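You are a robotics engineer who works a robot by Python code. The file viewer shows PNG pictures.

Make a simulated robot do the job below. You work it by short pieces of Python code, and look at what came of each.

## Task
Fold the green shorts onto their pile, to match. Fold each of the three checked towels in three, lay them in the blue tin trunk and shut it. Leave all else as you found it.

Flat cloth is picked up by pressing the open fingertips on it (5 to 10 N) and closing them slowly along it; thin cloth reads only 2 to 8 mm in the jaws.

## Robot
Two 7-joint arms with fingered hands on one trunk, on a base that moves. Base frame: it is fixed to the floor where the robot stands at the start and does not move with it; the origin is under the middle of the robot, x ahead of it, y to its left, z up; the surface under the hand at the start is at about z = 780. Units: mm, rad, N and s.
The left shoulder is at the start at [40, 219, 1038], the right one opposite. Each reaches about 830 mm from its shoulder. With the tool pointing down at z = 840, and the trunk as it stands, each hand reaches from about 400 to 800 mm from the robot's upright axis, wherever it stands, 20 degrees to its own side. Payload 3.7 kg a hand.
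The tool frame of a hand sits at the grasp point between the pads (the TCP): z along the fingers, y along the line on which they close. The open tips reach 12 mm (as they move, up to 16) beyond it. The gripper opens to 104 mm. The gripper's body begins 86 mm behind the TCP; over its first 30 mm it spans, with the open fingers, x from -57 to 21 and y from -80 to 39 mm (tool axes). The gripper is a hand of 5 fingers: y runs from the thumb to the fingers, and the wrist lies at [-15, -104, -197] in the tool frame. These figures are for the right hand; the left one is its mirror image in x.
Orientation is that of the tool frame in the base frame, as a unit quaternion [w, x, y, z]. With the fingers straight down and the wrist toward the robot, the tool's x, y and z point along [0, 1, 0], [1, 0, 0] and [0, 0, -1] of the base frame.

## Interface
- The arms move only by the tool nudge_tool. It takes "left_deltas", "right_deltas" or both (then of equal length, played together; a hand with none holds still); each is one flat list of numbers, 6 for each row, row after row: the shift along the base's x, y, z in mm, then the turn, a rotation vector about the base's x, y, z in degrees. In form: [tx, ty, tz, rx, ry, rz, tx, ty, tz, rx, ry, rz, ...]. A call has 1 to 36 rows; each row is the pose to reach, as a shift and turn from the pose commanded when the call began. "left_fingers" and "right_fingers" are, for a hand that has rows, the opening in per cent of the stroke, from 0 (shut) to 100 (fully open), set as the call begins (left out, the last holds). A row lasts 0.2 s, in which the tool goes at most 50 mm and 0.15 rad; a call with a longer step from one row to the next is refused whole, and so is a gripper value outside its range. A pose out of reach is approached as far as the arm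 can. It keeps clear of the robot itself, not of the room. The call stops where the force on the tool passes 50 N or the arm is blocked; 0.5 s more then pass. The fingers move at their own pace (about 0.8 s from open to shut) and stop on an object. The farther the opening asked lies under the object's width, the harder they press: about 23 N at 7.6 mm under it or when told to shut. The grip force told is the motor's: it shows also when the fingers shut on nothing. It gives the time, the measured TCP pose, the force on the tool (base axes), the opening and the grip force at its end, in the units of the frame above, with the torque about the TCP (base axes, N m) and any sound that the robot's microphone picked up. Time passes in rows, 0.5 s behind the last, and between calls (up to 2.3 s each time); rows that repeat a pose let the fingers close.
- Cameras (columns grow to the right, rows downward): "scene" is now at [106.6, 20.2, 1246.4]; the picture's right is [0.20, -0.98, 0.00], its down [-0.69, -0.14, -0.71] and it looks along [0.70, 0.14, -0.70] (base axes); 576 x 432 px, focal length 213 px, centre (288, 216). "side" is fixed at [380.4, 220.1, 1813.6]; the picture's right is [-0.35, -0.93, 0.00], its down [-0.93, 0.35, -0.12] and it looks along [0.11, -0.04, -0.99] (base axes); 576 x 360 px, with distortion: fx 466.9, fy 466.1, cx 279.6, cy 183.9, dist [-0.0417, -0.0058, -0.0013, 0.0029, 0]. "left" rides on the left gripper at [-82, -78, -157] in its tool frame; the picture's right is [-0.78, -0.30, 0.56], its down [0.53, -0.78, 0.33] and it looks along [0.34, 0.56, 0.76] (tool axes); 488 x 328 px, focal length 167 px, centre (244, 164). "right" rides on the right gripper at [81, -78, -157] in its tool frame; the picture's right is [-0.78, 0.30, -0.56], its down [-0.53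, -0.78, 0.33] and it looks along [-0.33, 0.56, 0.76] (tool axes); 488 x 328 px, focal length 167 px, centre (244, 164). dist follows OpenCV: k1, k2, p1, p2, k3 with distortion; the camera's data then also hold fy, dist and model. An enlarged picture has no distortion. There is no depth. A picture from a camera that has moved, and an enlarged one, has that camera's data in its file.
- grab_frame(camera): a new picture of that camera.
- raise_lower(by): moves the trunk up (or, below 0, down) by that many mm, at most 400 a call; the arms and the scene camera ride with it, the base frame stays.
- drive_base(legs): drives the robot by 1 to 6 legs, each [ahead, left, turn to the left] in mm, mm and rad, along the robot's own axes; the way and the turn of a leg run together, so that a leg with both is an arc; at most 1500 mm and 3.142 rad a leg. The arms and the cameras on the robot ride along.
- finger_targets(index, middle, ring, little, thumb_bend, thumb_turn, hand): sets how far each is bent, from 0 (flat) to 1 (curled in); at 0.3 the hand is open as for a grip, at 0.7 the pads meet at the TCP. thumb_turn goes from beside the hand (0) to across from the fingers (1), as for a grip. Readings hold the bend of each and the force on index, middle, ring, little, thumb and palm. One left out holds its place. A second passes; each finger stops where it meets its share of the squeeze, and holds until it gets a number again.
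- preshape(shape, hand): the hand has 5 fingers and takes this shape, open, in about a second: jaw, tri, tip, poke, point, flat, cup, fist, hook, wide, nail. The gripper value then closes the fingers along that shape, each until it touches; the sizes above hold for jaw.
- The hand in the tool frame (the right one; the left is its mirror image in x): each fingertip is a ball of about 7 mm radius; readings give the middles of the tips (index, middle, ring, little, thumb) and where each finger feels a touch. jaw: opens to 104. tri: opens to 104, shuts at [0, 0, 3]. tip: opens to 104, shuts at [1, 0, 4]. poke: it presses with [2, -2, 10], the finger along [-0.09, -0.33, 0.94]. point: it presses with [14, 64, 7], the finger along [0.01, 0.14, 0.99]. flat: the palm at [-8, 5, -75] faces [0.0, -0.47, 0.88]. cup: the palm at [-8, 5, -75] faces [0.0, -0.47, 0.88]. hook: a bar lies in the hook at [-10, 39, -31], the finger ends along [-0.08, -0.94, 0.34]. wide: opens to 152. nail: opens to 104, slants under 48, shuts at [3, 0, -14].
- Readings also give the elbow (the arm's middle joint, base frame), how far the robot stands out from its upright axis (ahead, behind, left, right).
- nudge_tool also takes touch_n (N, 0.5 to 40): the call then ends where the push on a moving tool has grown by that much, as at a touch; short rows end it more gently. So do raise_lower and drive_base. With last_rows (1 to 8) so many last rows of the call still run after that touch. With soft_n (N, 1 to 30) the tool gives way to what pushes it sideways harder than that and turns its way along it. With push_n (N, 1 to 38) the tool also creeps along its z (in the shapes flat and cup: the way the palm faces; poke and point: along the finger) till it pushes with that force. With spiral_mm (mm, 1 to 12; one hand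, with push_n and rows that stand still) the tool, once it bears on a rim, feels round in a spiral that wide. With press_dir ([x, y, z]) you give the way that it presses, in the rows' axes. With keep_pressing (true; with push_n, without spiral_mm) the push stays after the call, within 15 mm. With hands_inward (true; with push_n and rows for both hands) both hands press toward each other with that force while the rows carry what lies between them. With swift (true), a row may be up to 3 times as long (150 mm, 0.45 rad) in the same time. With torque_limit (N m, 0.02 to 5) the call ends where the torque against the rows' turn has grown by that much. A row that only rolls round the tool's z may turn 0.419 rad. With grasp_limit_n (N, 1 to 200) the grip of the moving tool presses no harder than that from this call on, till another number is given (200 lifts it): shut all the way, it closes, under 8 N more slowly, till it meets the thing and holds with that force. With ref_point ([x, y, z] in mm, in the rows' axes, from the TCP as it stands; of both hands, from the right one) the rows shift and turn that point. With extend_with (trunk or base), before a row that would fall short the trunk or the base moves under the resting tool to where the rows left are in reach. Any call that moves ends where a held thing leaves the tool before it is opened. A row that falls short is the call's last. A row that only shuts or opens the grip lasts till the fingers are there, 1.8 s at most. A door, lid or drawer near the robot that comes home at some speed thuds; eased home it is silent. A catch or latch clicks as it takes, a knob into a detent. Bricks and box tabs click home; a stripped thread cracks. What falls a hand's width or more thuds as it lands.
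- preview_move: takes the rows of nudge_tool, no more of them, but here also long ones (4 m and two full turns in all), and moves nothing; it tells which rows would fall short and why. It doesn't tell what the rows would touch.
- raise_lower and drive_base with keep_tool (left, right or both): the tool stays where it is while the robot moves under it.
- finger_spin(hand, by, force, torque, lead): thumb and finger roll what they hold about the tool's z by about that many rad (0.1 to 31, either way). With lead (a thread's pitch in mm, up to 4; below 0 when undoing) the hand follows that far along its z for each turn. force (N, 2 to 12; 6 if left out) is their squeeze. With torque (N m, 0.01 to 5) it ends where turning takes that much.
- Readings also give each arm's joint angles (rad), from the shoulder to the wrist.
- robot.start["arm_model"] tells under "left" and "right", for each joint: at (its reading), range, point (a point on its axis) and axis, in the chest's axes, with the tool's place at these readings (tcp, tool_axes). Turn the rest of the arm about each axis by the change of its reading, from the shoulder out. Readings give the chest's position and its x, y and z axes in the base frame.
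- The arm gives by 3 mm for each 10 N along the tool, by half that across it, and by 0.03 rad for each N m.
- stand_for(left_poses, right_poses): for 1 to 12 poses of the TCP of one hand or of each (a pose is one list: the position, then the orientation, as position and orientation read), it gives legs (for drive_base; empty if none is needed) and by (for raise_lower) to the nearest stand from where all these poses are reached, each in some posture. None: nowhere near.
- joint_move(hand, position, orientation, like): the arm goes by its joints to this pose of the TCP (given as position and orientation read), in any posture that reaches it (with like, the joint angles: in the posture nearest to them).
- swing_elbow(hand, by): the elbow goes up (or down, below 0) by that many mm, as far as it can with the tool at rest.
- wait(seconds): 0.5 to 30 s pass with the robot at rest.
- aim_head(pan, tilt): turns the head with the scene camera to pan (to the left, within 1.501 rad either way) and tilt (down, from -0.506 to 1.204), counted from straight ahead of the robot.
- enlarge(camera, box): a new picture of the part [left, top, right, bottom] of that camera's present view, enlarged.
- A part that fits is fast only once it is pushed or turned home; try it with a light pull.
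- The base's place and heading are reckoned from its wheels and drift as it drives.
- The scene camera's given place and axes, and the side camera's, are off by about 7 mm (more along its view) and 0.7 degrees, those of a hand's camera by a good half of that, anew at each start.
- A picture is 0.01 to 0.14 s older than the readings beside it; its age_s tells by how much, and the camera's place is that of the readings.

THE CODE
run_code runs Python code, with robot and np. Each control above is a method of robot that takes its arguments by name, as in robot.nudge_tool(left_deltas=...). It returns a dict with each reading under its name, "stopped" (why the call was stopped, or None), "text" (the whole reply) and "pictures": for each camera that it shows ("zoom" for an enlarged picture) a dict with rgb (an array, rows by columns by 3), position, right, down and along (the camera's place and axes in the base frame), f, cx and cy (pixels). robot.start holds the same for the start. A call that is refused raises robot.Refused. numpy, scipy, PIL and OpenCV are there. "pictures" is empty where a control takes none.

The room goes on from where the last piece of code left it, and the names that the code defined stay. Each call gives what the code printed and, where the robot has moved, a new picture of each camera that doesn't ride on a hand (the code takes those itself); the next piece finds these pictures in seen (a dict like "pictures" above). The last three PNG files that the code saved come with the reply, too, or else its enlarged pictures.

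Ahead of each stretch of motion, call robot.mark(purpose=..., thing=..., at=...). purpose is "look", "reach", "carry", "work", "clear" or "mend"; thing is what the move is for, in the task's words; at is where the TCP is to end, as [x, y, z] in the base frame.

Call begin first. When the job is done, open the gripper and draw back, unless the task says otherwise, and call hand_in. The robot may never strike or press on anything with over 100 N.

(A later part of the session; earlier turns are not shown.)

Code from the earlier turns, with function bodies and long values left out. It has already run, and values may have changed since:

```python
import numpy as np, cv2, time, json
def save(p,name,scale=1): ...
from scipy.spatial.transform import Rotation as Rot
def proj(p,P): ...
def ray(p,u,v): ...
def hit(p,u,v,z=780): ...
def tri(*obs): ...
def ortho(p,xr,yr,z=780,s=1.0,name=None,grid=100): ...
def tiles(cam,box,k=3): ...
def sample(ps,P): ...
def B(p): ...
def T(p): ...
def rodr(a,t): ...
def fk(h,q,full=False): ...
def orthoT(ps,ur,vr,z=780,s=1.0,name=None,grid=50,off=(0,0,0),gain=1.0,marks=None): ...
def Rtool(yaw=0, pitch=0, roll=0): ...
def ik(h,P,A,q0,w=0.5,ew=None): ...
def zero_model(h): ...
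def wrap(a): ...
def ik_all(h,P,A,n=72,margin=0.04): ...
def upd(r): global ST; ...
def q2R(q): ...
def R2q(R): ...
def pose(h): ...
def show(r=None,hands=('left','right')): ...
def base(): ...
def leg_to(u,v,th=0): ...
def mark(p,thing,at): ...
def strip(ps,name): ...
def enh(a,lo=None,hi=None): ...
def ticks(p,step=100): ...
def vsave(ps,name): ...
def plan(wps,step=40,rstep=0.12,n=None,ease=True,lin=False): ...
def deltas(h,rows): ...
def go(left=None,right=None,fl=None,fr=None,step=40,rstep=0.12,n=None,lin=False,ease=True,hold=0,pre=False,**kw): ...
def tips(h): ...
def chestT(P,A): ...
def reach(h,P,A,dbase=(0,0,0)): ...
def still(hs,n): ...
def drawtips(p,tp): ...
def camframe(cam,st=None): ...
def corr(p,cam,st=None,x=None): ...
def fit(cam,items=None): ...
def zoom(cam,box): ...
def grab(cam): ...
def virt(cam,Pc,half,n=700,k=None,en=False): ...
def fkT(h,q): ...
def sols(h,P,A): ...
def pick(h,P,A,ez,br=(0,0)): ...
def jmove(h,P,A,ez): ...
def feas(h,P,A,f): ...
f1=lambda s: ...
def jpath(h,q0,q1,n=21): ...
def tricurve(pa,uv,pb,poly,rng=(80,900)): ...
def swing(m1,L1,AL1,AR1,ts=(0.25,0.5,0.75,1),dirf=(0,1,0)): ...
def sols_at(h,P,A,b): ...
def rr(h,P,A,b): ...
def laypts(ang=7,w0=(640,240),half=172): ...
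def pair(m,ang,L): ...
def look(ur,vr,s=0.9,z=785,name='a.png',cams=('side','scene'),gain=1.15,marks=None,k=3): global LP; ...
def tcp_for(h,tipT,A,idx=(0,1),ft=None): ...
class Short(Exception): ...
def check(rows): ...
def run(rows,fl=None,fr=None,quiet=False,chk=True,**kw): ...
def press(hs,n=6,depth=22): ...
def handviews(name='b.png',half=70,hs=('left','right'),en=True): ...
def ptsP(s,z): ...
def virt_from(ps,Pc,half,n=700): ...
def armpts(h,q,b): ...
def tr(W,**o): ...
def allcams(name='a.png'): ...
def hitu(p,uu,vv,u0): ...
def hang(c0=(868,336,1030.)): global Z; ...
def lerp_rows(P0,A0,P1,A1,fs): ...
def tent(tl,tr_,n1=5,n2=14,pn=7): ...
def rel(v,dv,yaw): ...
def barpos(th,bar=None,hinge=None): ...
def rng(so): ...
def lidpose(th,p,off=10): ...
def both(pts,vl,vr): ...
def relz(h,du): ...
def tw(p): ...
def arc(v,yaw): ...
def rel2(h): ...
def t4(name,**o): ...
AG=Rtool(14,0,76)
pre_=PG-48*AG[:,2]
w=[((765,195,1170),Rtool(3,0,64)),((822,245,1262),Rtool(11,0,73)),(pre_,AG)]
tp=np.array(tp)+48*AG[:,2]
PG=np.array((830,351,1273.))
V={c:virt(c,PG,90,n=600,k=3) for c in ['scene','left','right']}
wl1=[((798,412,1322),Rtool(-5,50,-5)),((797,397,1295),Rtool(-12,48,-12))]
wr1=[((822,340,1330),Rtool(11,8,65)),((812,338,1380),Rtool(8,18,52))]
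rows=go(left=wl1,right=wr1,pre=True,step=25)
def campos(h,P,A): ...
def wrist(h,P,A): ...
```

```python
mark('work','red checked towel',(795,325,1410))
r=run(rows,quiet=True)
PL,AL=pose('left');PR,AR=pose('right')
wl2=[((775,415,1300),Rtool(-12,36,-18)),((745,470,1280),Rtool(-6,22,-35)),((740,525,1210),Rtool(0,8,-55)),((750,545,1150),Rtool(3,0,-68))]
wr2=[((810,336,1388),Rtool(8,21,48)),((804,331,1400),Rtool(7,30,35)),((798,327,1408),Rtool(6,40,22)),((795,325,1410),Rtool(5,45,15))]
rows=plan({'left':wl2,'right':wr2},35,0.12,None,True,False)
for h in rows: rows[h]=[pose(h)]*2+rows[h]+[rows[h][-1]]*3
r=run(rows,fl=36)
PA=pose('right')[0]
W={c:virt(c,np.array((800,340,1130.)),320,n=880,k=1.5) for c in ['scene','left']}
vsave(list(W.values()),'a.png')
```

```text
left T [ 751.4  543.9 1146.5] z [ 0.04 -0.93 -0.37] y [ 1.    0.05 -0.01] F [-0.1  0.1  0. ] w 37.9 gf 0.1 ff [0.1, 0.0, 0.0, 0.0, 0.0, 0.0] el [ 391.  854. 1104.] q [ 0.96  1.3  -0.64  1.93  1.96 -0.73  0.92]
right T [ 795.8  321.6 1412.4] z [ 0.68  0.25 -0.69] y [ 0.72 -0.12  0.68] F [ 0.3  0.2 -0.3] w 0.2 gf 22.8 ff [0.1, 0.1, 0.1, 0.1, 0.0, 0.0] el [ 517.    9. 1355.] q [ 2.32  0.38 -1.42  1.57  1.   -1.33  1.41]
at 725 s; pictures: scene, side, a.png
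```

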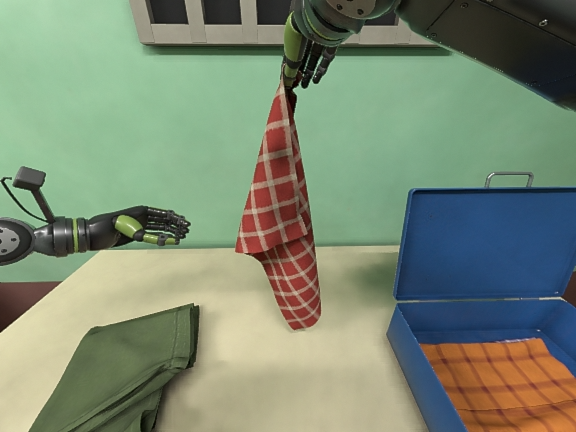

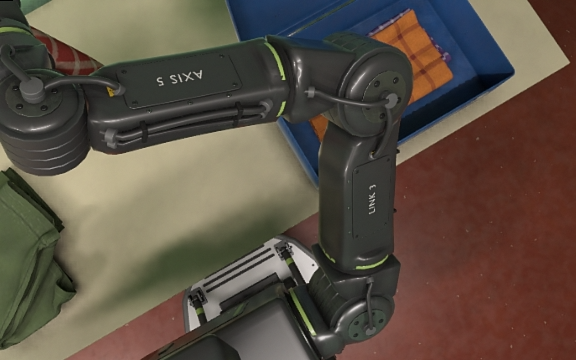

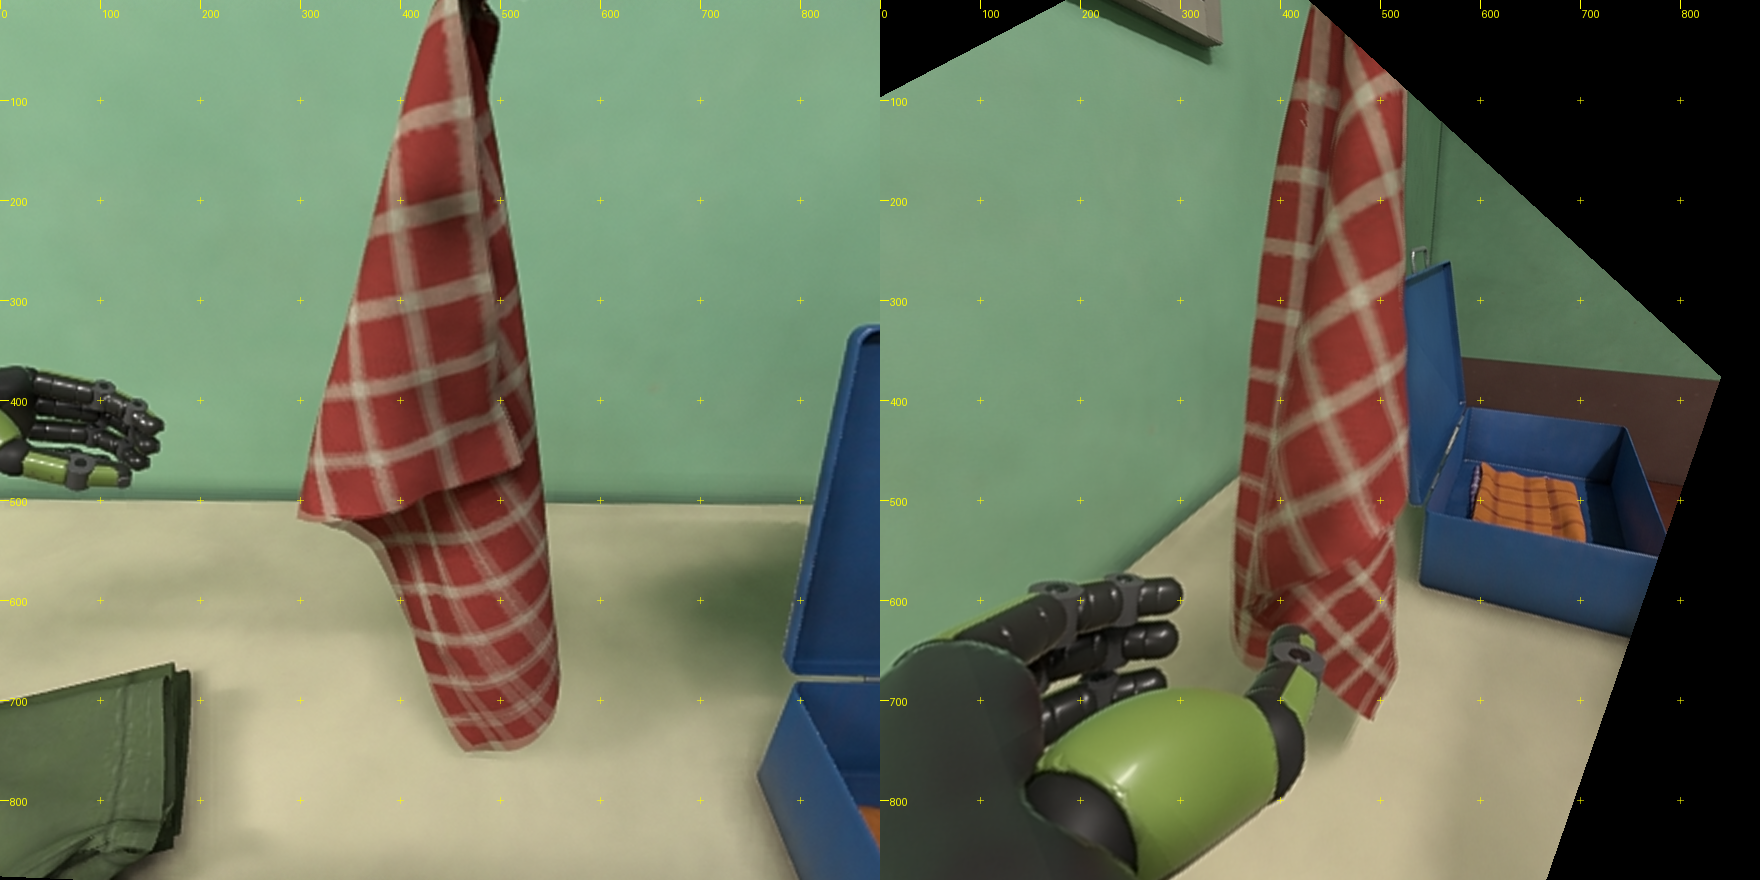

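```python
W={c:virt(c,np.array((800,340,1130.)),320,n=880,k=1.5) for c in ['scene','left']}
vsave(list(W.values()),'a.png')
W2={c:virt(c,np.array((800,340,1250.)),200,n=880,k=2) for c in ['scene','right']}
vsave(list(W2.values()),'b.png')
```

```text
at 727 s; pictures: a.png, b.png
```

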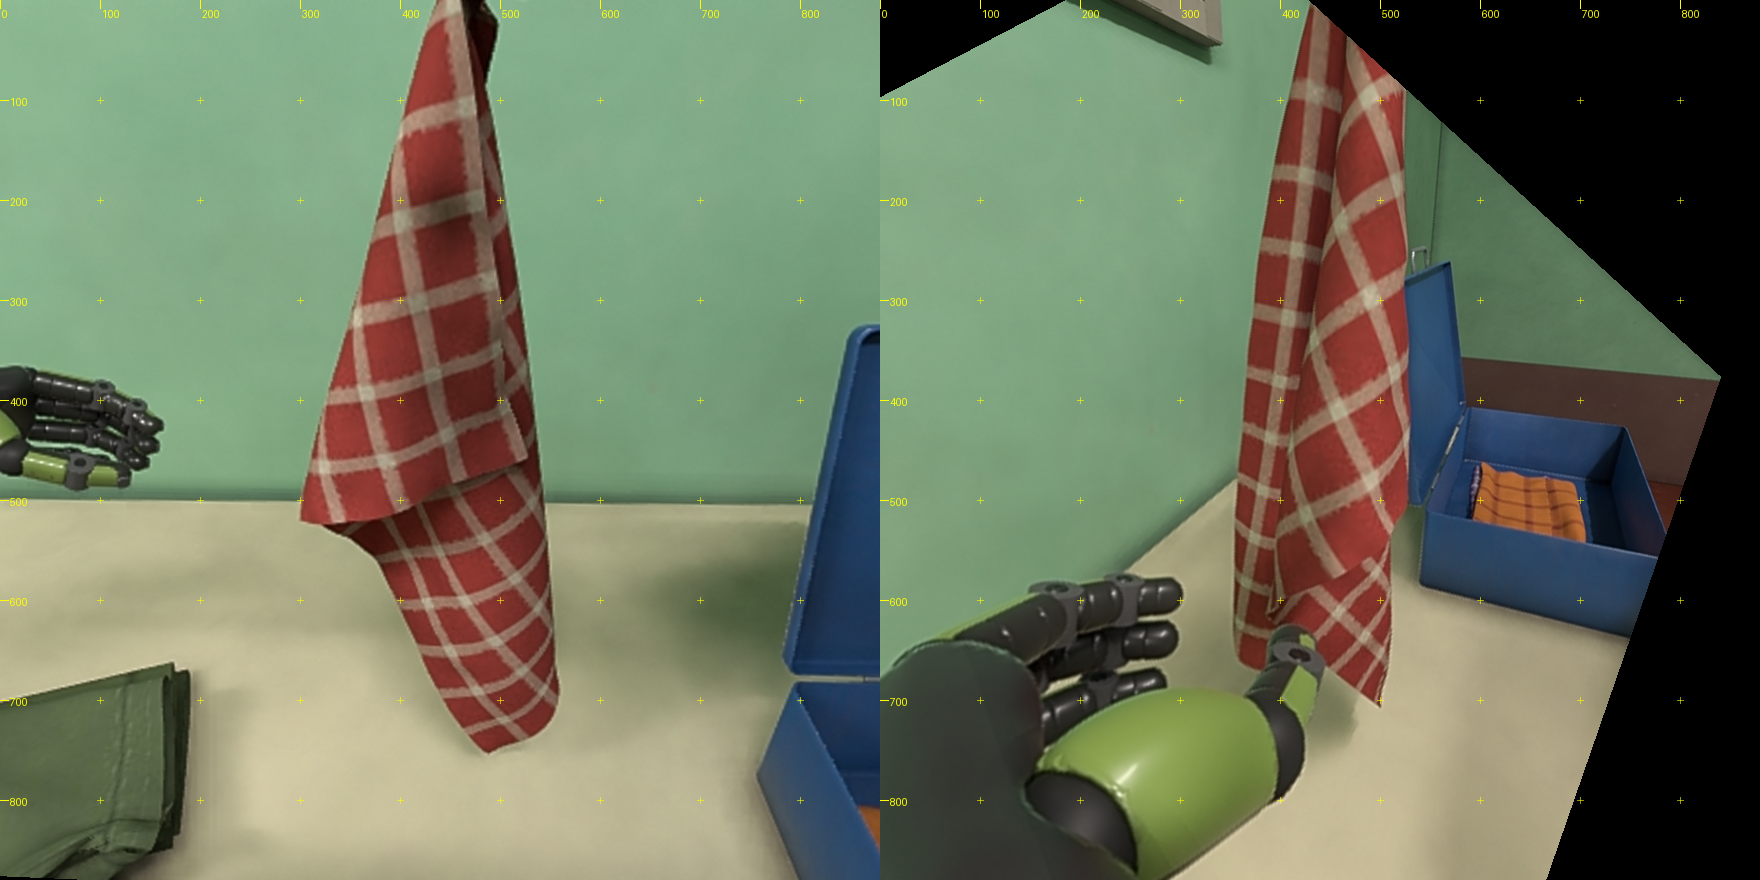

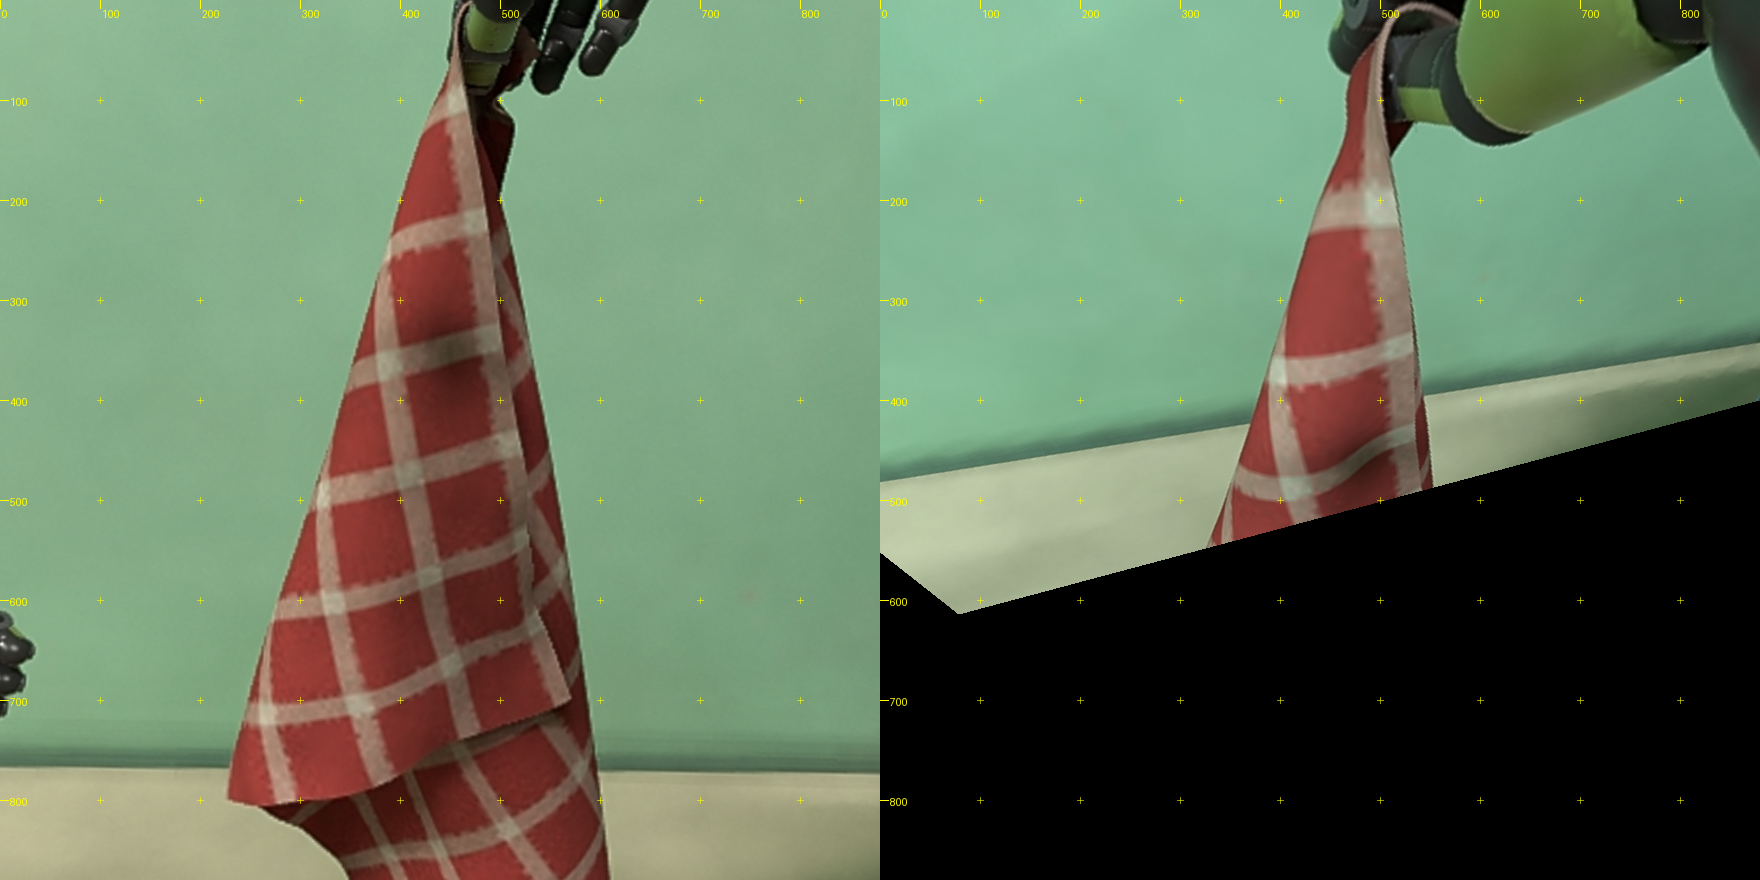

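```python
V={c:virt(c,np.array((770,320,1120.)),110,n=880,k=4) for c in ['scene','left']}
vsave(list(V.values()),'a.png')
```

```text
at 727 s; pictures: a.png
```

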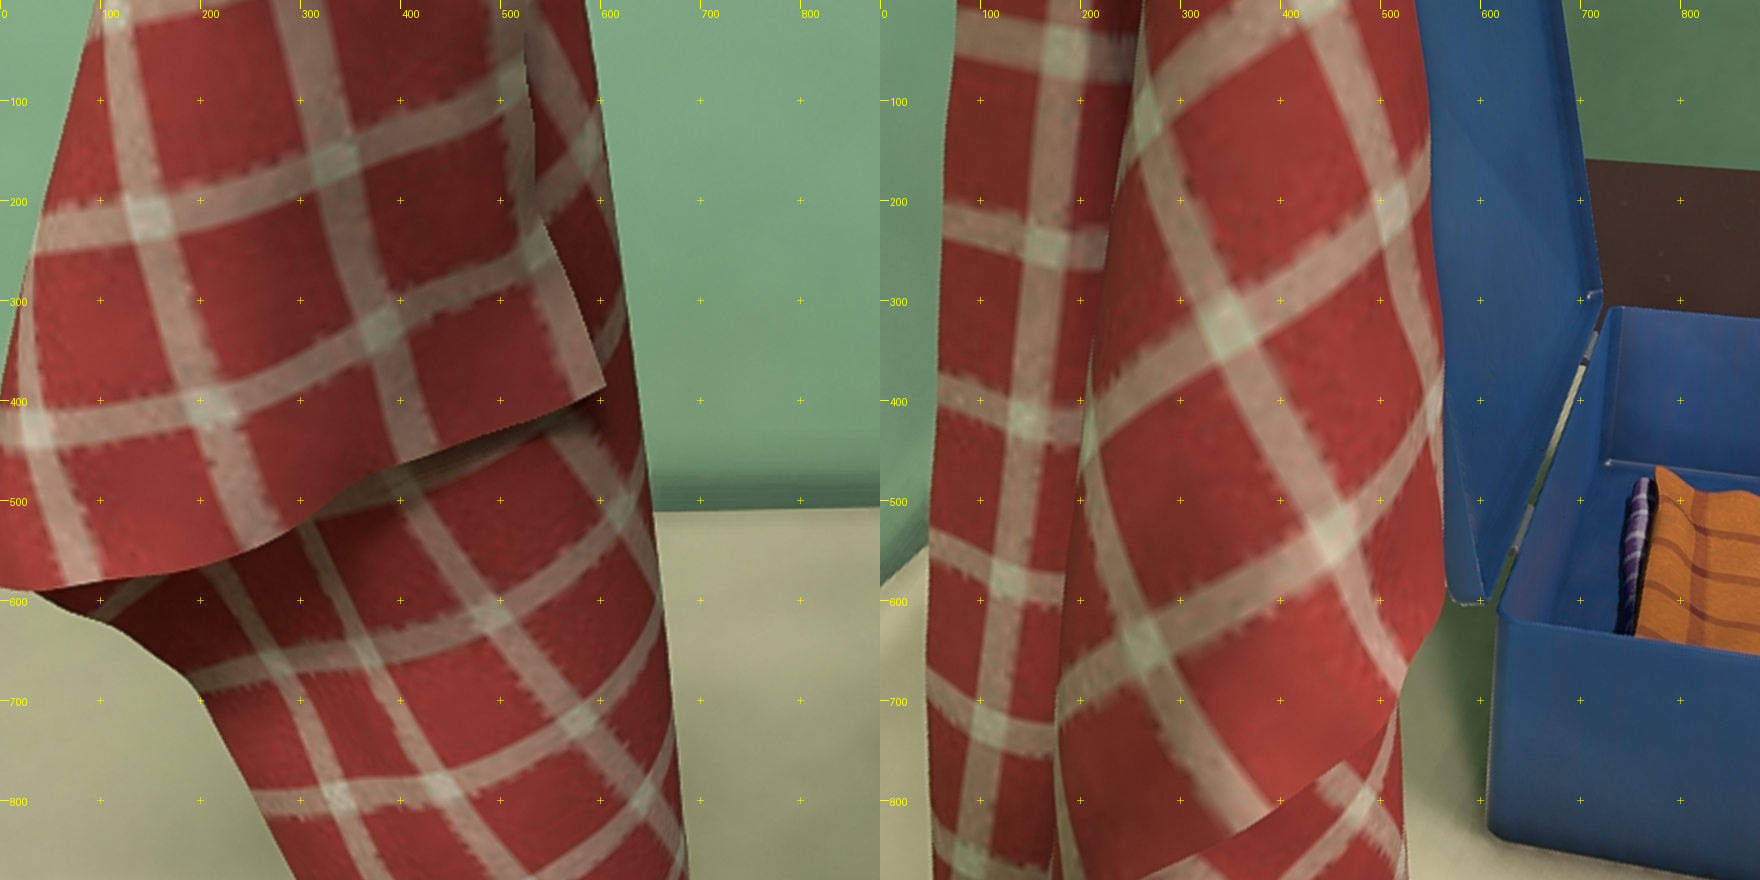

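```python
a1=t4('a',scene=(208,410),left=(452,535))
a2=t4('b',scene=(35,432),left=(262,652))
a3=t4('c',scene=(150,218),left=(345,320))
a4=t4('d',scene=(335,158),left=(510,210))
a5=t4('e',scene=(385,325),left=(556,405))
a6=t4('f',scene=(260,540),left=(517,680))
a7=t4('g',scene=(83,582),left=(372,820))
for u in (725,735,745,755,765,775):
    X=hitu(V['scene'],606,385,u);print(u,np.round(X),np.linalg.norm(X-PA).round(),np.linalg.norm(X-a5).round())
print(grab('side')['rgb'].shape)
vsave([virt('side',np.array((770,320,1120.)),150,n=880,k=3)],'b.png')
```

```text
a: [ 753.  378. 1132.] [7.4, 7.4] from hand 289.0
b: [ 776.  422. 1119.] [1.1, 1.1] from hand 310.0
c: [ 771.  388. 1179.] [3.6, 3.6] from hand 244.0
d: [ 751.  345. 1196.] [9.4, 9.4] from hand 222.0
e: [ 743.  337. 1154.] [14.0, 14.0] from hand 265.0
f: [ 743.  369. 1097.] [11.4, 11.4] from hand 323.0
g: [ 759.  413. 1080.] [4.5, 4.5] from hand 347.0
725 [ 725.  285. 1164.] 261.0 56.0
735 [ 735.  284. 1158.] 264.0 54.0
745 [ 745.  283. 1151.] 269.0 54.0
755 [ 755.  281. 1145.] 273.0 57.0
765 [ 765.  280. 1139.] 279.0 62.0
775 [ 775.  279. 1132.] 284.0 69.0
(360, 576, 3)
at 727 s; pictures: b.png
```

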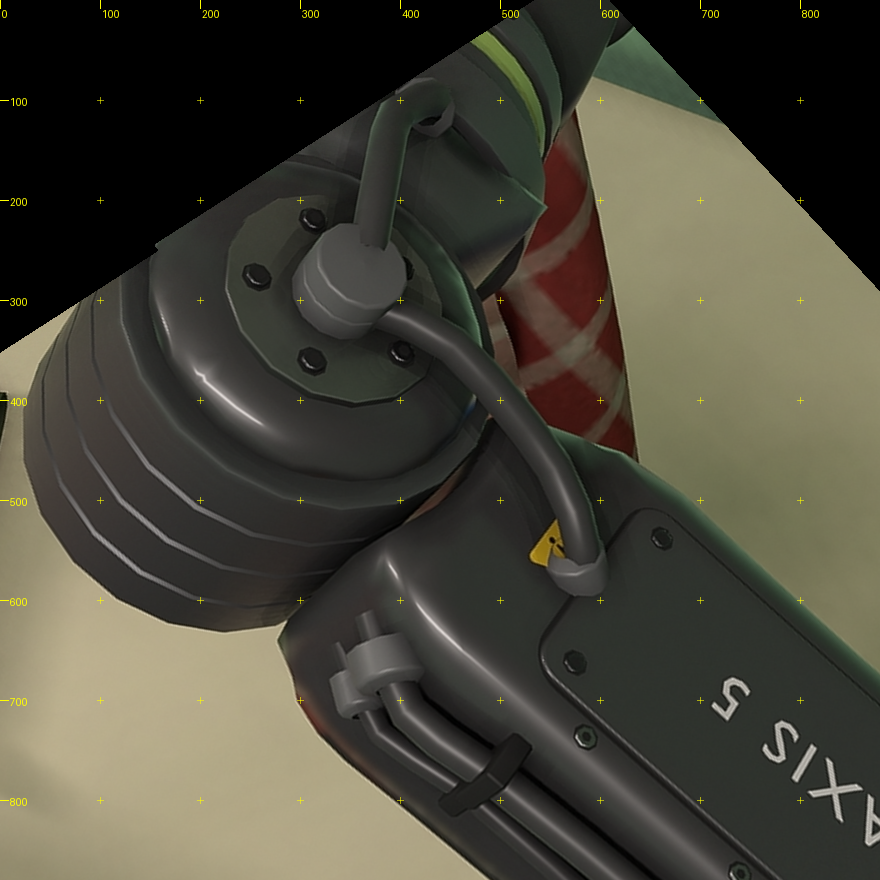

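```python
a1=t4('a',scene=(208,410),left=(556,400))
a2=t4('b',scene=(35,432),left=(452,535))
a3=t4('c',scene=(150,218),left=(510,210))
a7=t4('g',scene=(83,582),left=(517,680))
X=hitu(V['scene'],385,325,760);print(X.round(),np.linalg.norm(X-a1).round())
b0=(261,334,0,1146)
def search(bs,zs=1410):
    out=[]
    for dpsi in (-60,-75,-90,-105,100,120,140):
        for u in (640,700,760,820):
            for v in (130,200,270,340,410,480):
                A=Rot.from_euler('z',dpsi,degrees=True).as_matrix()@Rtool(5,45,15)
                s=sols_at('right',(u,v,zs),A,bs)
                if len(s)<3: continue
                Rz=Rot.from_euler('z',dpsi,degrees=True).as_matrix()
                Pc=np.array((u,v,zs))+Rz@np.array((-28,-18,-295.))
                res=[]
                for off in (0,-20,-35,20,35):
                    s2=sols_at('left',Pc,Rtool(180+dpsi+off,0,-80),bs)
                    res.append(len(s2))
                if max(res)>=2: out.append((dpsi,u,v,len(s),res))
    return out
import time;t0=time.time()
for o in search(b0): print(o)
print(time.time()-t0)
```

```text
a: [ 729.  372. 1157.] [0.2, 0.2] from hand 269.0
b: [ 740.  413. 1145.] [0.1, 0.1] from hand 288.0
c: [ 738.  382. 1199.] [0.5, 0.5] from hand 229.0
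g: [ 729.  405. 1110.] [0.1, 0.1] from hand 321.0
[ 760.  333. 1159.] 50.0
(100, 640, 130, 3, [0, 0, 0, 6, 8])
(100, 640, 200, 5, [6, 0, 0, 8, 9])
(100, 640, 270, 7, [6, 0, 0, 9, 9])
(100, 640, 340, 8, [5, 0, 0, 8, 10])
(100, 640, 410, 8, [4, 0, 0, 7, 8])
(100, 640, 480, 7, [1, 0, 0, 5, 8])
(100, 700, 200, 3, [0, 0, 0, 8, 9])
(100, 700, 270, 6, [0, 0, 0, 9, 9])
(100, 700, 340, 8, [0, 0, 0, 7, 10])
(100, 700, 410, 9, [0, 0, 0, 7, 8])
(100, 700, 480, 8, [0, 0, 0, 5, 7])
(120, 640, 340, 5, [7, 4, 0, 10, 12])
(120, 640, 410, 6, [7, 3, 0, 9, 10])
0.06601524353027344
at 727 s; pictures: none, as the robot has not moved
```

```python
for psi,p,ro in [(-70,35,35),(-85,30,40),(-85,20,55),(-100,20,55),(-100,30,45),(-115,15,60),(-90,40,45)]:
    A=Rtool(psi,p,ro);hy=np.degrees(np.arctan2(A[1,1],A[0,1]))
    print((psi,p,ro),'z',A[:,2].round(2),'y',A[:,1].round(2),'hy',round(hy),[ (v,len(sols_at('right',(795,v,1410),A,b0))) for v in (200,260,320,380)])
A=pose('right')[1];print(np.degrees(np.arctan2(A[1,1],A[0,1])))
for y in (50,60,70,80,90,100,110):
    print(y,[(v,len(sols_at('left',(770,v,1140),Rtool(y,0,-80),b0))) for v in (260,320,380,440)])
```

```text
(-70, 35, 35) z [ 0.64 -0.38 -0.67] y [-0.03 -0.88  0.47] hy -92 [(200, 2), (260, 0), (320, 0), (380, 0)]
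(-85, 30, 40) z [ 0.6  -0.45 -0.66] y [-0.24 -0.89  0.38] hy -105 [(200, 0), (260, 0), (320, 0), (380, 0)]
(-85, 20, 55) z [ 0.8  -0.27 -0.54] y [-0.2  -0.96  0.2 ] hy -102 [(200, 2), (260, 2), (320, 0), (380, 0)]
(-100, 20, 55) z [ 0.7  -0.47 -0.54] y [-0.44 -0.88  0.2 ] hy -117 [(200, 0), (260, 0), (320, 0), (380, 0)]
(-100, 30, 45) z [ 0.52 -0.6  -0.61] y [-0.5  -0.79  0.35] hy -122 [(200, 0), (260, 0), (320, 0), (380, 0)]
(-115, 15, 60) z [ 0.65 -0.59 -0.48] y [-0.61 -0.78  0.13] hy -128 [(200, 0), (260, 0), (320, 0), (380, 0)]
(-90, 40, 45) z [ 0.54 -0.64 -0.54] y [-0.45 -0.77  0.45] hy -121 [(200, 0), (260, 0), (320, 0), (380, 0)]
-9.336176319804535
50 [(260, 11), (320, 12), (380, 12), (440, 11)]
60 [(260, 6), (320, 7), (380, 8), (440, 10)]
70 [(260, 3), (320, 4), (380, 5), (440, 4)]
80 [(260, 0), (320, 2), (380, 4), (440, 3)]
90 [(260, 0), (320, 1), (380, 3), (440, 2)]
100 [(260, 0), (320, 0), (380, 1), (440, 2)]
110 [(260, 0), (320, 0), (380, 0), (440, 1)]
at 727 s; pictures: none, as the robot has not moved
```

```python
def Rzd(a): return Rot.from_euler('z',a,degrees=True).as_matrix()
nB=np.array([-1,0,0.]);es=np.array([0,.3,.954]);el=np.array([0,.954,-.3])
def catchA(dpsi,off,dia):
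    z=np.cos(np.radians(dia))*el+np.sin(np.radians(dia))*es
    z2=np.cos(np.radians(off))*z-np.sin(np.radians(off))*nB
    y=np.cos(np.radians(off))*nB+np.sin(np.radians(off))*z
    return Rzd(dpsi)@np.stack([np.cross(y,z2),y,z2],1)
out=[]
for cz in (1146,1225):
  bs=(261,334,0,cz)
  for psi in (-45,-55,-65,-75,-85):
    for p,ro in ((45,15),(40,30),(30,35),(25,50),(55,15)):
      A=Rtool(psi,p,ro);dpsi=np.degrees(np.arctan2(A[1,1],A[0,1]))+9
      for u in (680,730,780,830):
        for v in (120,170,220,270,320):
          s=sols_at('right',(u,v,1400),A,bs)
          if len(s)<3: continue
          Pc=np.array((u,v,1400))+Rzd(dpsi)@np.array((-55,-15,-250.))
          for off in (10,20,30,40):
            n=[len(sols_at('left',Pc,catchA(dpsi,off,d),bs)) for d in (0,20,40)]
            if max(n)>=3: out.append((off,-min(len(s),max(n)),cz,psi,p,ro,round(dpsi),u,v,len(s),n));break
out.sort()
for o in out[:45]: print(o)
print(len(out))
```

```text
(10, -3, 1146, -65, 25, 50, -76, 780, 320, 3, [3, 0, 0])
(10, -3, 1146, -65, 25, 50, -76, 830, 320, 4, [3, 0, 0])
(10, -3, 1225, -75, 25, 50, -86, 830, 270, 3, [3, 0, 0])
(20, -4, 1146, -65, 25, 50, -76, 830, 270, 5, [4, 1, 0])
(20, -4, 1225, -75, 25, 50, -86, 830, 220, 4, [4, 0, 0])
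(20, -4, 1225, -65, 25, 50, -76, 830, 320, 4, [4, 1, 0])
(20, -3, 1146, -75, 25, 50, -86, 780, 220, 3, [3, 0, 0])
(20, -3, 1146, -75, 25, 50, -86, 830, 170, 4, [3, 0, 0])
(20, -3, 1146, -75, 25, 50, -86, 830, 220, 3, [4, 2, 0])
(20, -3, 1146, -65, 25, 50, -76, 780, 270, 3, [3, 0, 0])
(20, -3, 1146, -65, 30, 35, -74, 780, 270, 3, [3, 0, 0])
(20, -3, 1146, -65, 30, 35, -74, 830, 270, 3, [3, 1, 0])
(20, -3, 1146, -55, 25, 50, -66, 780, 320, 4, [3, 0, 0])
(20, -3, 1146, -55, 25, 50, -66, 830, 320, 7, [3, 0, 0])
(20, -3, 1146, -55, 30, 35, -64, 830, 320, 3, [3, 0, 0])
(20, -3, 1225, -75, 25, 50, -86, 780, 270, 3, [3, 0, 0])
(20, -3, 1225, -65, 25, 50, -76, 780, 320, 4, [3, 0, 0])
(20, -3, 1225, -65, 25, 50, -76, 830, 270, 4, [3, 0, 0])
(20, -3, 1225, -65, 30, 35, -74, 830, 270, 3, [3, 0, 0])
(30, -4, 1146, -65, 25, 50, -76, 830, 220, 4, [4, 2, 0])
(30, -4, 1146, -65, 30, 35, -74, 830, 220, 4, [4, 0, 0])
(30, -4, 1146, -55, 30, 35, -64, 780, 320, 4, [4, 0, 0])
(30, -4, 1146, -55, 40, 30, -69, 830, 270, 5, [4, 1, 0])
(30, -4, 1146, -45, 40, 30, -59, 830, 320, 5, [4, 0, 0])
(30, -4, 1225, -75, 25, 50, -86, 830, 170, 4, [6, 3, 0])
(30, -4, 1225, -65, 25, 50, -76, 830, 220, 4, [4, 0, 0])
(30, -4, 1225, -55, 25, 50, -66, 830, 320, 6, [4, 0, 0])
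(30, -3, 1146, -75, 25, 50, -86, 780, 170, 3, [4, 1, 0])
(30, -3, 1146, -65, 25, 50, -76, 780, 220, 3, [3, 0, 0])
(30, -3, 1146, -65, 25, 50, -76, 830, 170, 4, [3, 0, 0])
(30, -3, 1146, -65, 30, 35, -74, 780, 220, 3, [3, 0, 0])
(30, -3, 1146, -65, 40, 30, -79, 830, 170, 3, [3, 0, 0])
(30, -3, 1146, -55, 25, 50, -66, 730, 320, 3, [3, 0, 0])
(30, -3, 1146, -55, 25, 50, -66, 780, 270, 3, [3, 0, 0])
(30, -3, 1146, -55, 25, 50, -66, 830, 270, 7, [3, 1, 0])
(30, -3, 1146, -55, 30, 35, -64, 830, 270, 5, [3, 0, 0])
(30, -3, 1146, -55, 40, 30, -69, 780, 270, 3, [4, 0, 0])
(30, -3, 1146, -55, 40, 30, -69, 830, 220, 4, [3, 0, 0])
(30, -3, 1146, -45, 25, 50, -56, 780, 320, 5, [3, 0, 0])
(30, -3, 1146, -45, 25, 50, -56, 830, 320, 8, [3, 0, 0])
(30, -3, 1146, -45, 30, 35, -54, 830, 320, 8, [3, 0, 0])
(30, -3, 1146, -45, 40, 30, -59, 780, 320, 4, [3, 0, 0])
(30, -3, 1225, -75, 25, 50, -86, 780, 170, 3, [3, 0, 0])
(30, -3, 1225, -75, 25, 50, -86, 780, 220, 3, [4, 0, 0])
(30, -3, 1225, -75, 25, 50, -86, 830, 120, 3, [3, 2, 1])
98
at 727 s; pictures: none, as the robot has not moved
```

```python
wr=[((808,305,1411),Rtool(-18,40,24)),((820,282,1409),Rtool(-42,33,35)),((830,262,1407),Rtool(-64,27,45))]
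wl=[((725,505,1152),Rtool(22,0,-69)),((705,455,1160),Rtool(44,0,-71)),((700,400,1165),Rtool(64,0,-72))]
print(rng(sols_at('right',*wr[-1],b0)),rng(sols_at('left',*wl[-1],b0)))
for P,A in ((wl[-1]),((790,305,1150),Rtool(82,0,-72)),((735,300,1165),Rtool(78,0,-72))):
    print(rng(sols_at('left',P,A,b0)),wrist('left',P,A).round(),campos('left',P,A).round())
print(wrist('right',*wr[-1]).round(),campos('right',*wr[-1]).round())
rows=go(left=wl,right=wr,pre=True,rstep=0.09)
```

```text
(4, 1392, 1416, np.float64(-0.08)) None
None [ 482.  391. 1212.] [ 554.  384. 1292.]
(3, 1317, 1363, np.float64(-0.12)) [ 585.  229. 1197.] [ 656.  245. 1277.]
(3, 1369, 1405, np.float64(-0.15)) [ 526.  238. 1212.] [ 598.  249. 1292.]
[ 659.  381. 1487.] [ 753.  381. 1538.]
15 rows: left hand would fall short: row 8, 9, 10, 11, 12, 13, 14, 15 (row 8: joint 4 at its end (1 is at the shoulder); short by 4.0 mm and 0.035 rad; another posture of the arm reaches the last pose; with extend_with the robot looks for a place from which the rows are in reach)
left fingertips at the last pose, as now bent (base frame): [[636.0, 535.0, 1171.0], [631.0, 536.0, 1154.0], [622.0, 539.0, 1139.0], [607.0, 546.0, 1129.0], [618.0, 486.0, 1165.0]]
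right fingertips at the last pose, as now bent (base frame): [[783.0, 399.0, 1410.0], [769.0, 395.0, 1397.0], [758.0, 389.0, 1387.0], [740.0, 381.0, 1385.0], [775.0, 403.0, 1404.0]]
at 727 s; pictures: scene, side
```

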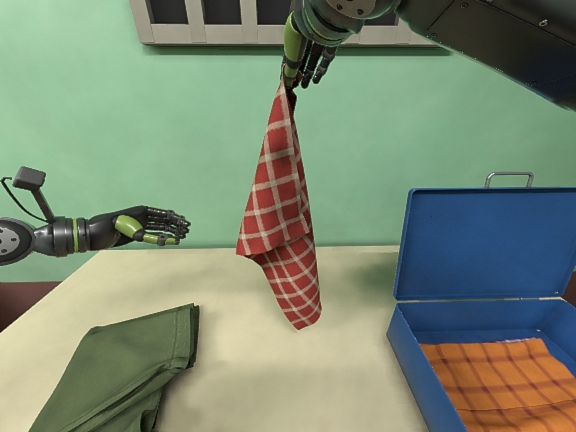

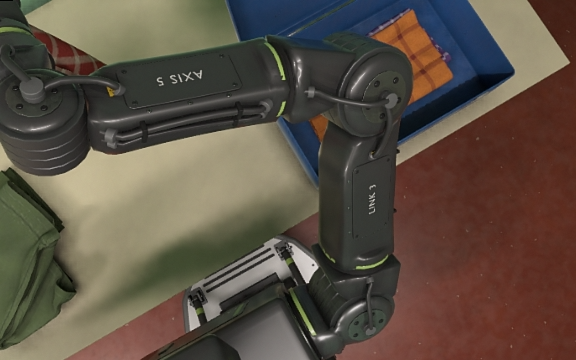

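```python
wr=[((812,292,1411),Rtool(-22,39,26)),((826,258,1409),Rtool(-49,32,38)),((835,225,1406),Rtool(-74,25,50))]
wl=[((752,490,1157),Rtool(18,0,-69)),((750,425,1170),Rtool(34,0,-71)),((745,355,1180),Rtool(50,0,-72))]
print(rng(sols_at('right',*wr[-1],b0)),rng(sols_at('left',*wl[-1],b0)))
rows=go(left=wl,right=wr,pre=True,rstep=0.09)
mark('reach','red checked towel',(790,290,1160))
r=go(left=wl,right=wr,rstep=0.09,fl=50,hold=3)
```

```text
(4, 1390, 1413, np.float64(-0.06)) (8, 945, 1444, np.float64(0.49))
17 rows: every row is in reach
left fingertips at the last pose, as now bent (base frame): [[693.0, 494.0, 1186.0], [688.0, 497.0, 1169.0], [680.0, 502.0, 1154.0], [668.0, 512.0, 1144.0], [664.0, 451.0, 1180.0]]
right fingertips at the last pose, as now bent (base frame): [[794.0, 362.0, 1410.0], [781.0, 360.0, 1395.0], [769.0, 357.0, 1384.0], [751.0, 352.0, 1380.0], [787.0, 367.0, 1403.0]]
left T [ 745.6  353.7 1180.4] z [ 0.73 -0.61 -0.31] y [ 0.64  0.77 -0.  ] F [ 0.9  0.4 -0.9] w 51.5 gf 0.1 ff [0.1, 0.0, 0.0, 0.0, 0.1, 0.1] el [ 605.  651. 1105.] q [ 1.4   0.39 -1.08  2.31  0.28 -1.97  2.59]
right T [ 835.8  226.3 1405.9] z [ 0.78 -0.22 -0.58] y [-0.06 -0.96  0.28] F [-0.6 -0.2  0.7] w 0.2 gf 23.5 ff [0.0, 0.0, 0.0, 0.0, 0.0, 0.1] el [ 525.  142. 1369.] q [ 2.36 -0.03 -1.68  0.94  0.91 -2.02  2.26]
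at 732 s; pictures: scene, side
```

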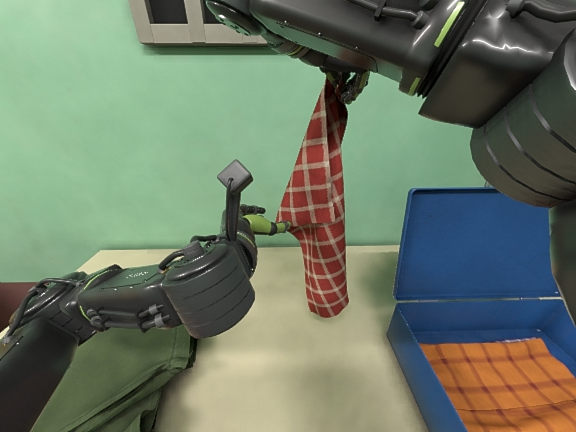

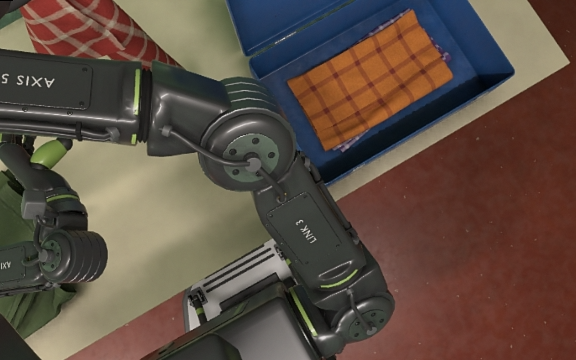

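```python
PA=pose('right')[0]
V={c:virt(c,np.array((790,275,1160.)),130,n=880,k=3) for c in ['scene','left']}
vsave(list(V.values()),'a.png')
V['side']=virt('side',np.array((790,275,1160.)),130,n=880,k=3);V['right']=virt('right',np.array((790,275,1160.)),130,n=880,k=3)
vsave([V['side'],V['right']],'b.png')
```

```text
at 736 s; pictures: a.png, b.png
```

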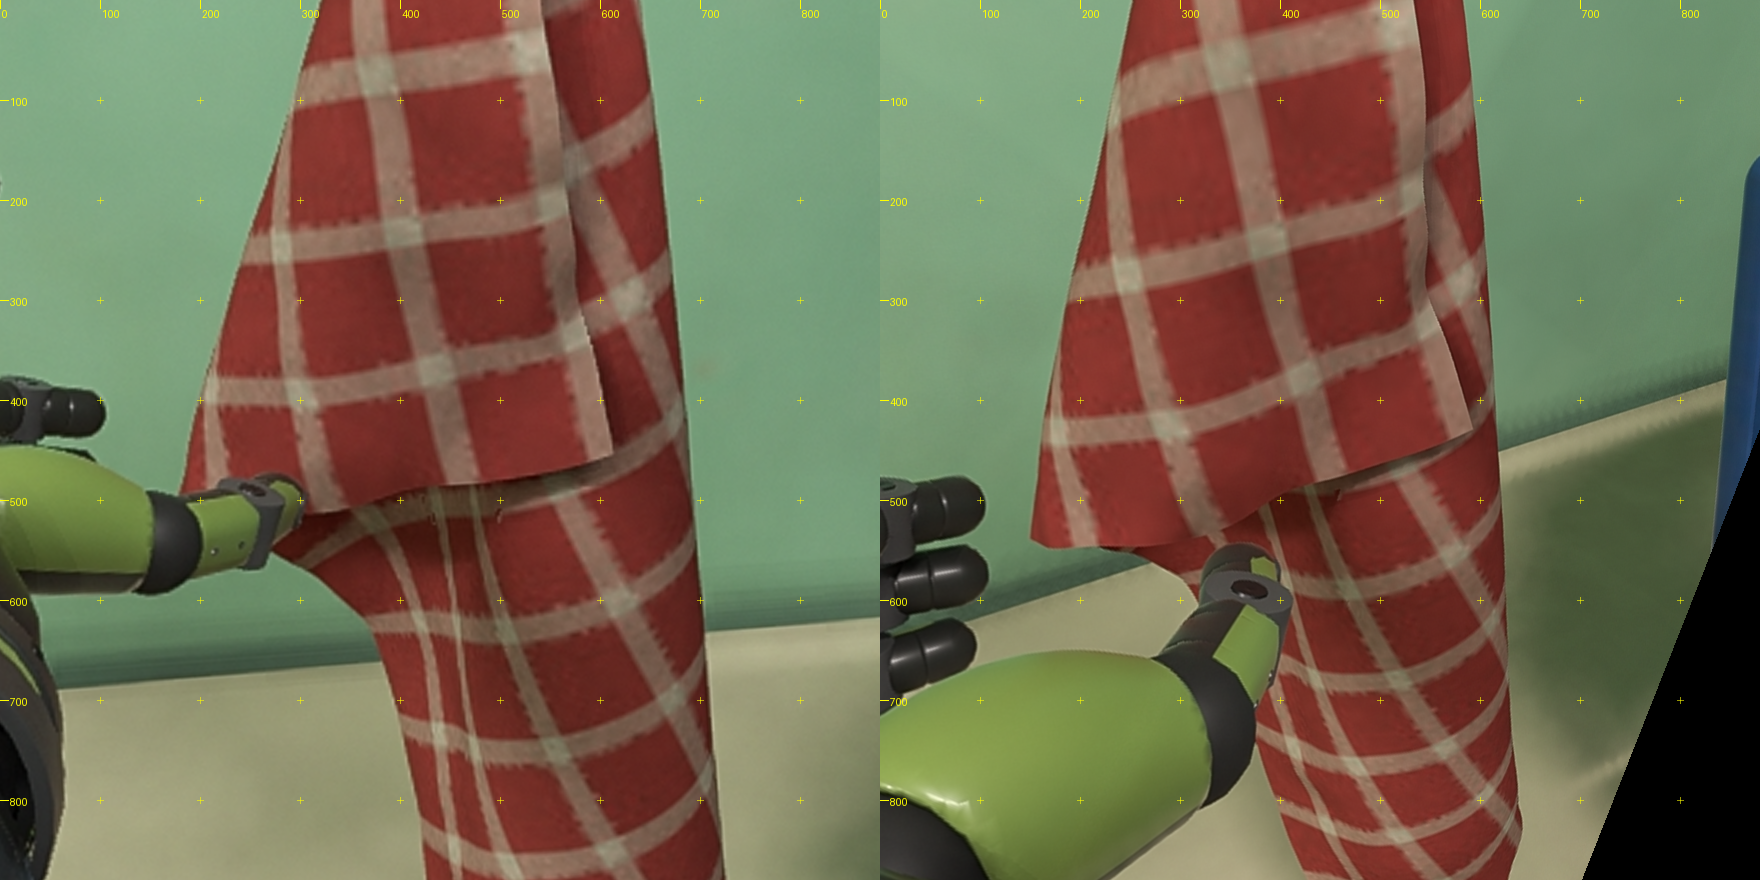

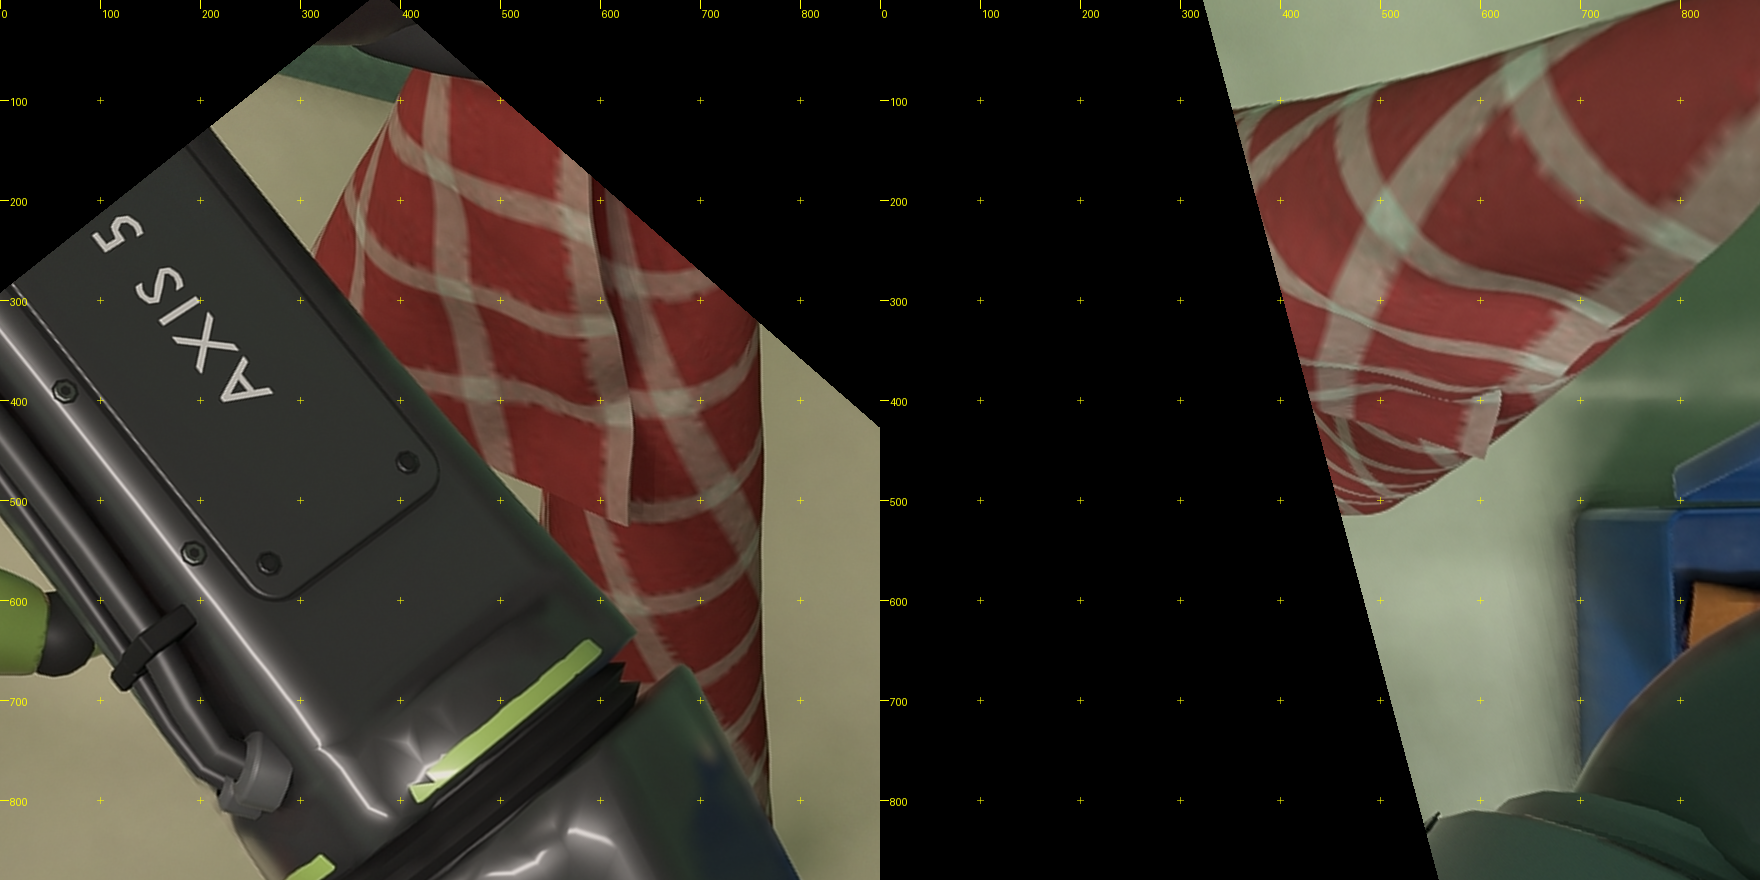

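```python
C=t4('corner',scene=(613,454),left=(593,429),right=(604,458))
t4('corner side',scene=(613,454),left=(593,429),side=(628,526))
X1=t4('x1',scene=(435,370),left=(422,378))
X2=t4('x2',scene=(300,395),left=(287,422))
X3=t4('x3',scene=(212,390),left=(175,428))
E1=t4('e1',scene=(463,483),left=(448,478))
S1=t4('s1',scene=(590,330),left=(553,310))
X4=t4('x4',scene=(402,232),left=(386,243))
S2=t4('s2',scene=(568,205),left=(543,185))
B1=t4('body1',scene=(630,297),left=(585,280))
B2=t4('body2',scene=(620,590),left=(575,545))
B3=t4('body3',scene=(560,745),left=(520,680))
```

```text
corner: [ 785.  223. 1153.] [1.1, 1.3, 0.8] from hand 258.0
corner side: [ 788.  219. 1149.] [4.1, 1.1, 4.8] from hand 261.0
x1: [ 801.  275. 1177.] [1.0, 1.0] from hand 237.0
x2: [ 808.  315. 1168.] [0.5, 0.5] from hand 255.0
x3: [ 839.  342. 1156.] [0.7, 0.7] from hand 276.0
e1: [ 800.  267. 1138.] [0.9, 0.9] from hand 273.0
s1: [ 806.  227. 1185.] [0.2, 0.2] from hand 223.0
x4: [ 804.  284. 1219.] [1.3, 1.3] from hand 198.0
s2: [ 802.  237. 1227.] [0.1, 0.1] from hand 182.0
body1: [ 807.  216. 1194.] [1.2, 1.2] from hand 214.0
body2: [ 794.  217. 1097.] [2.1, 2.1] from hand 312.0
body3: [ 795.  235. 1034.] [3.1, 3.1] from hand 374.0
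at 736 s; pictures: none, as the robot has not moved
```

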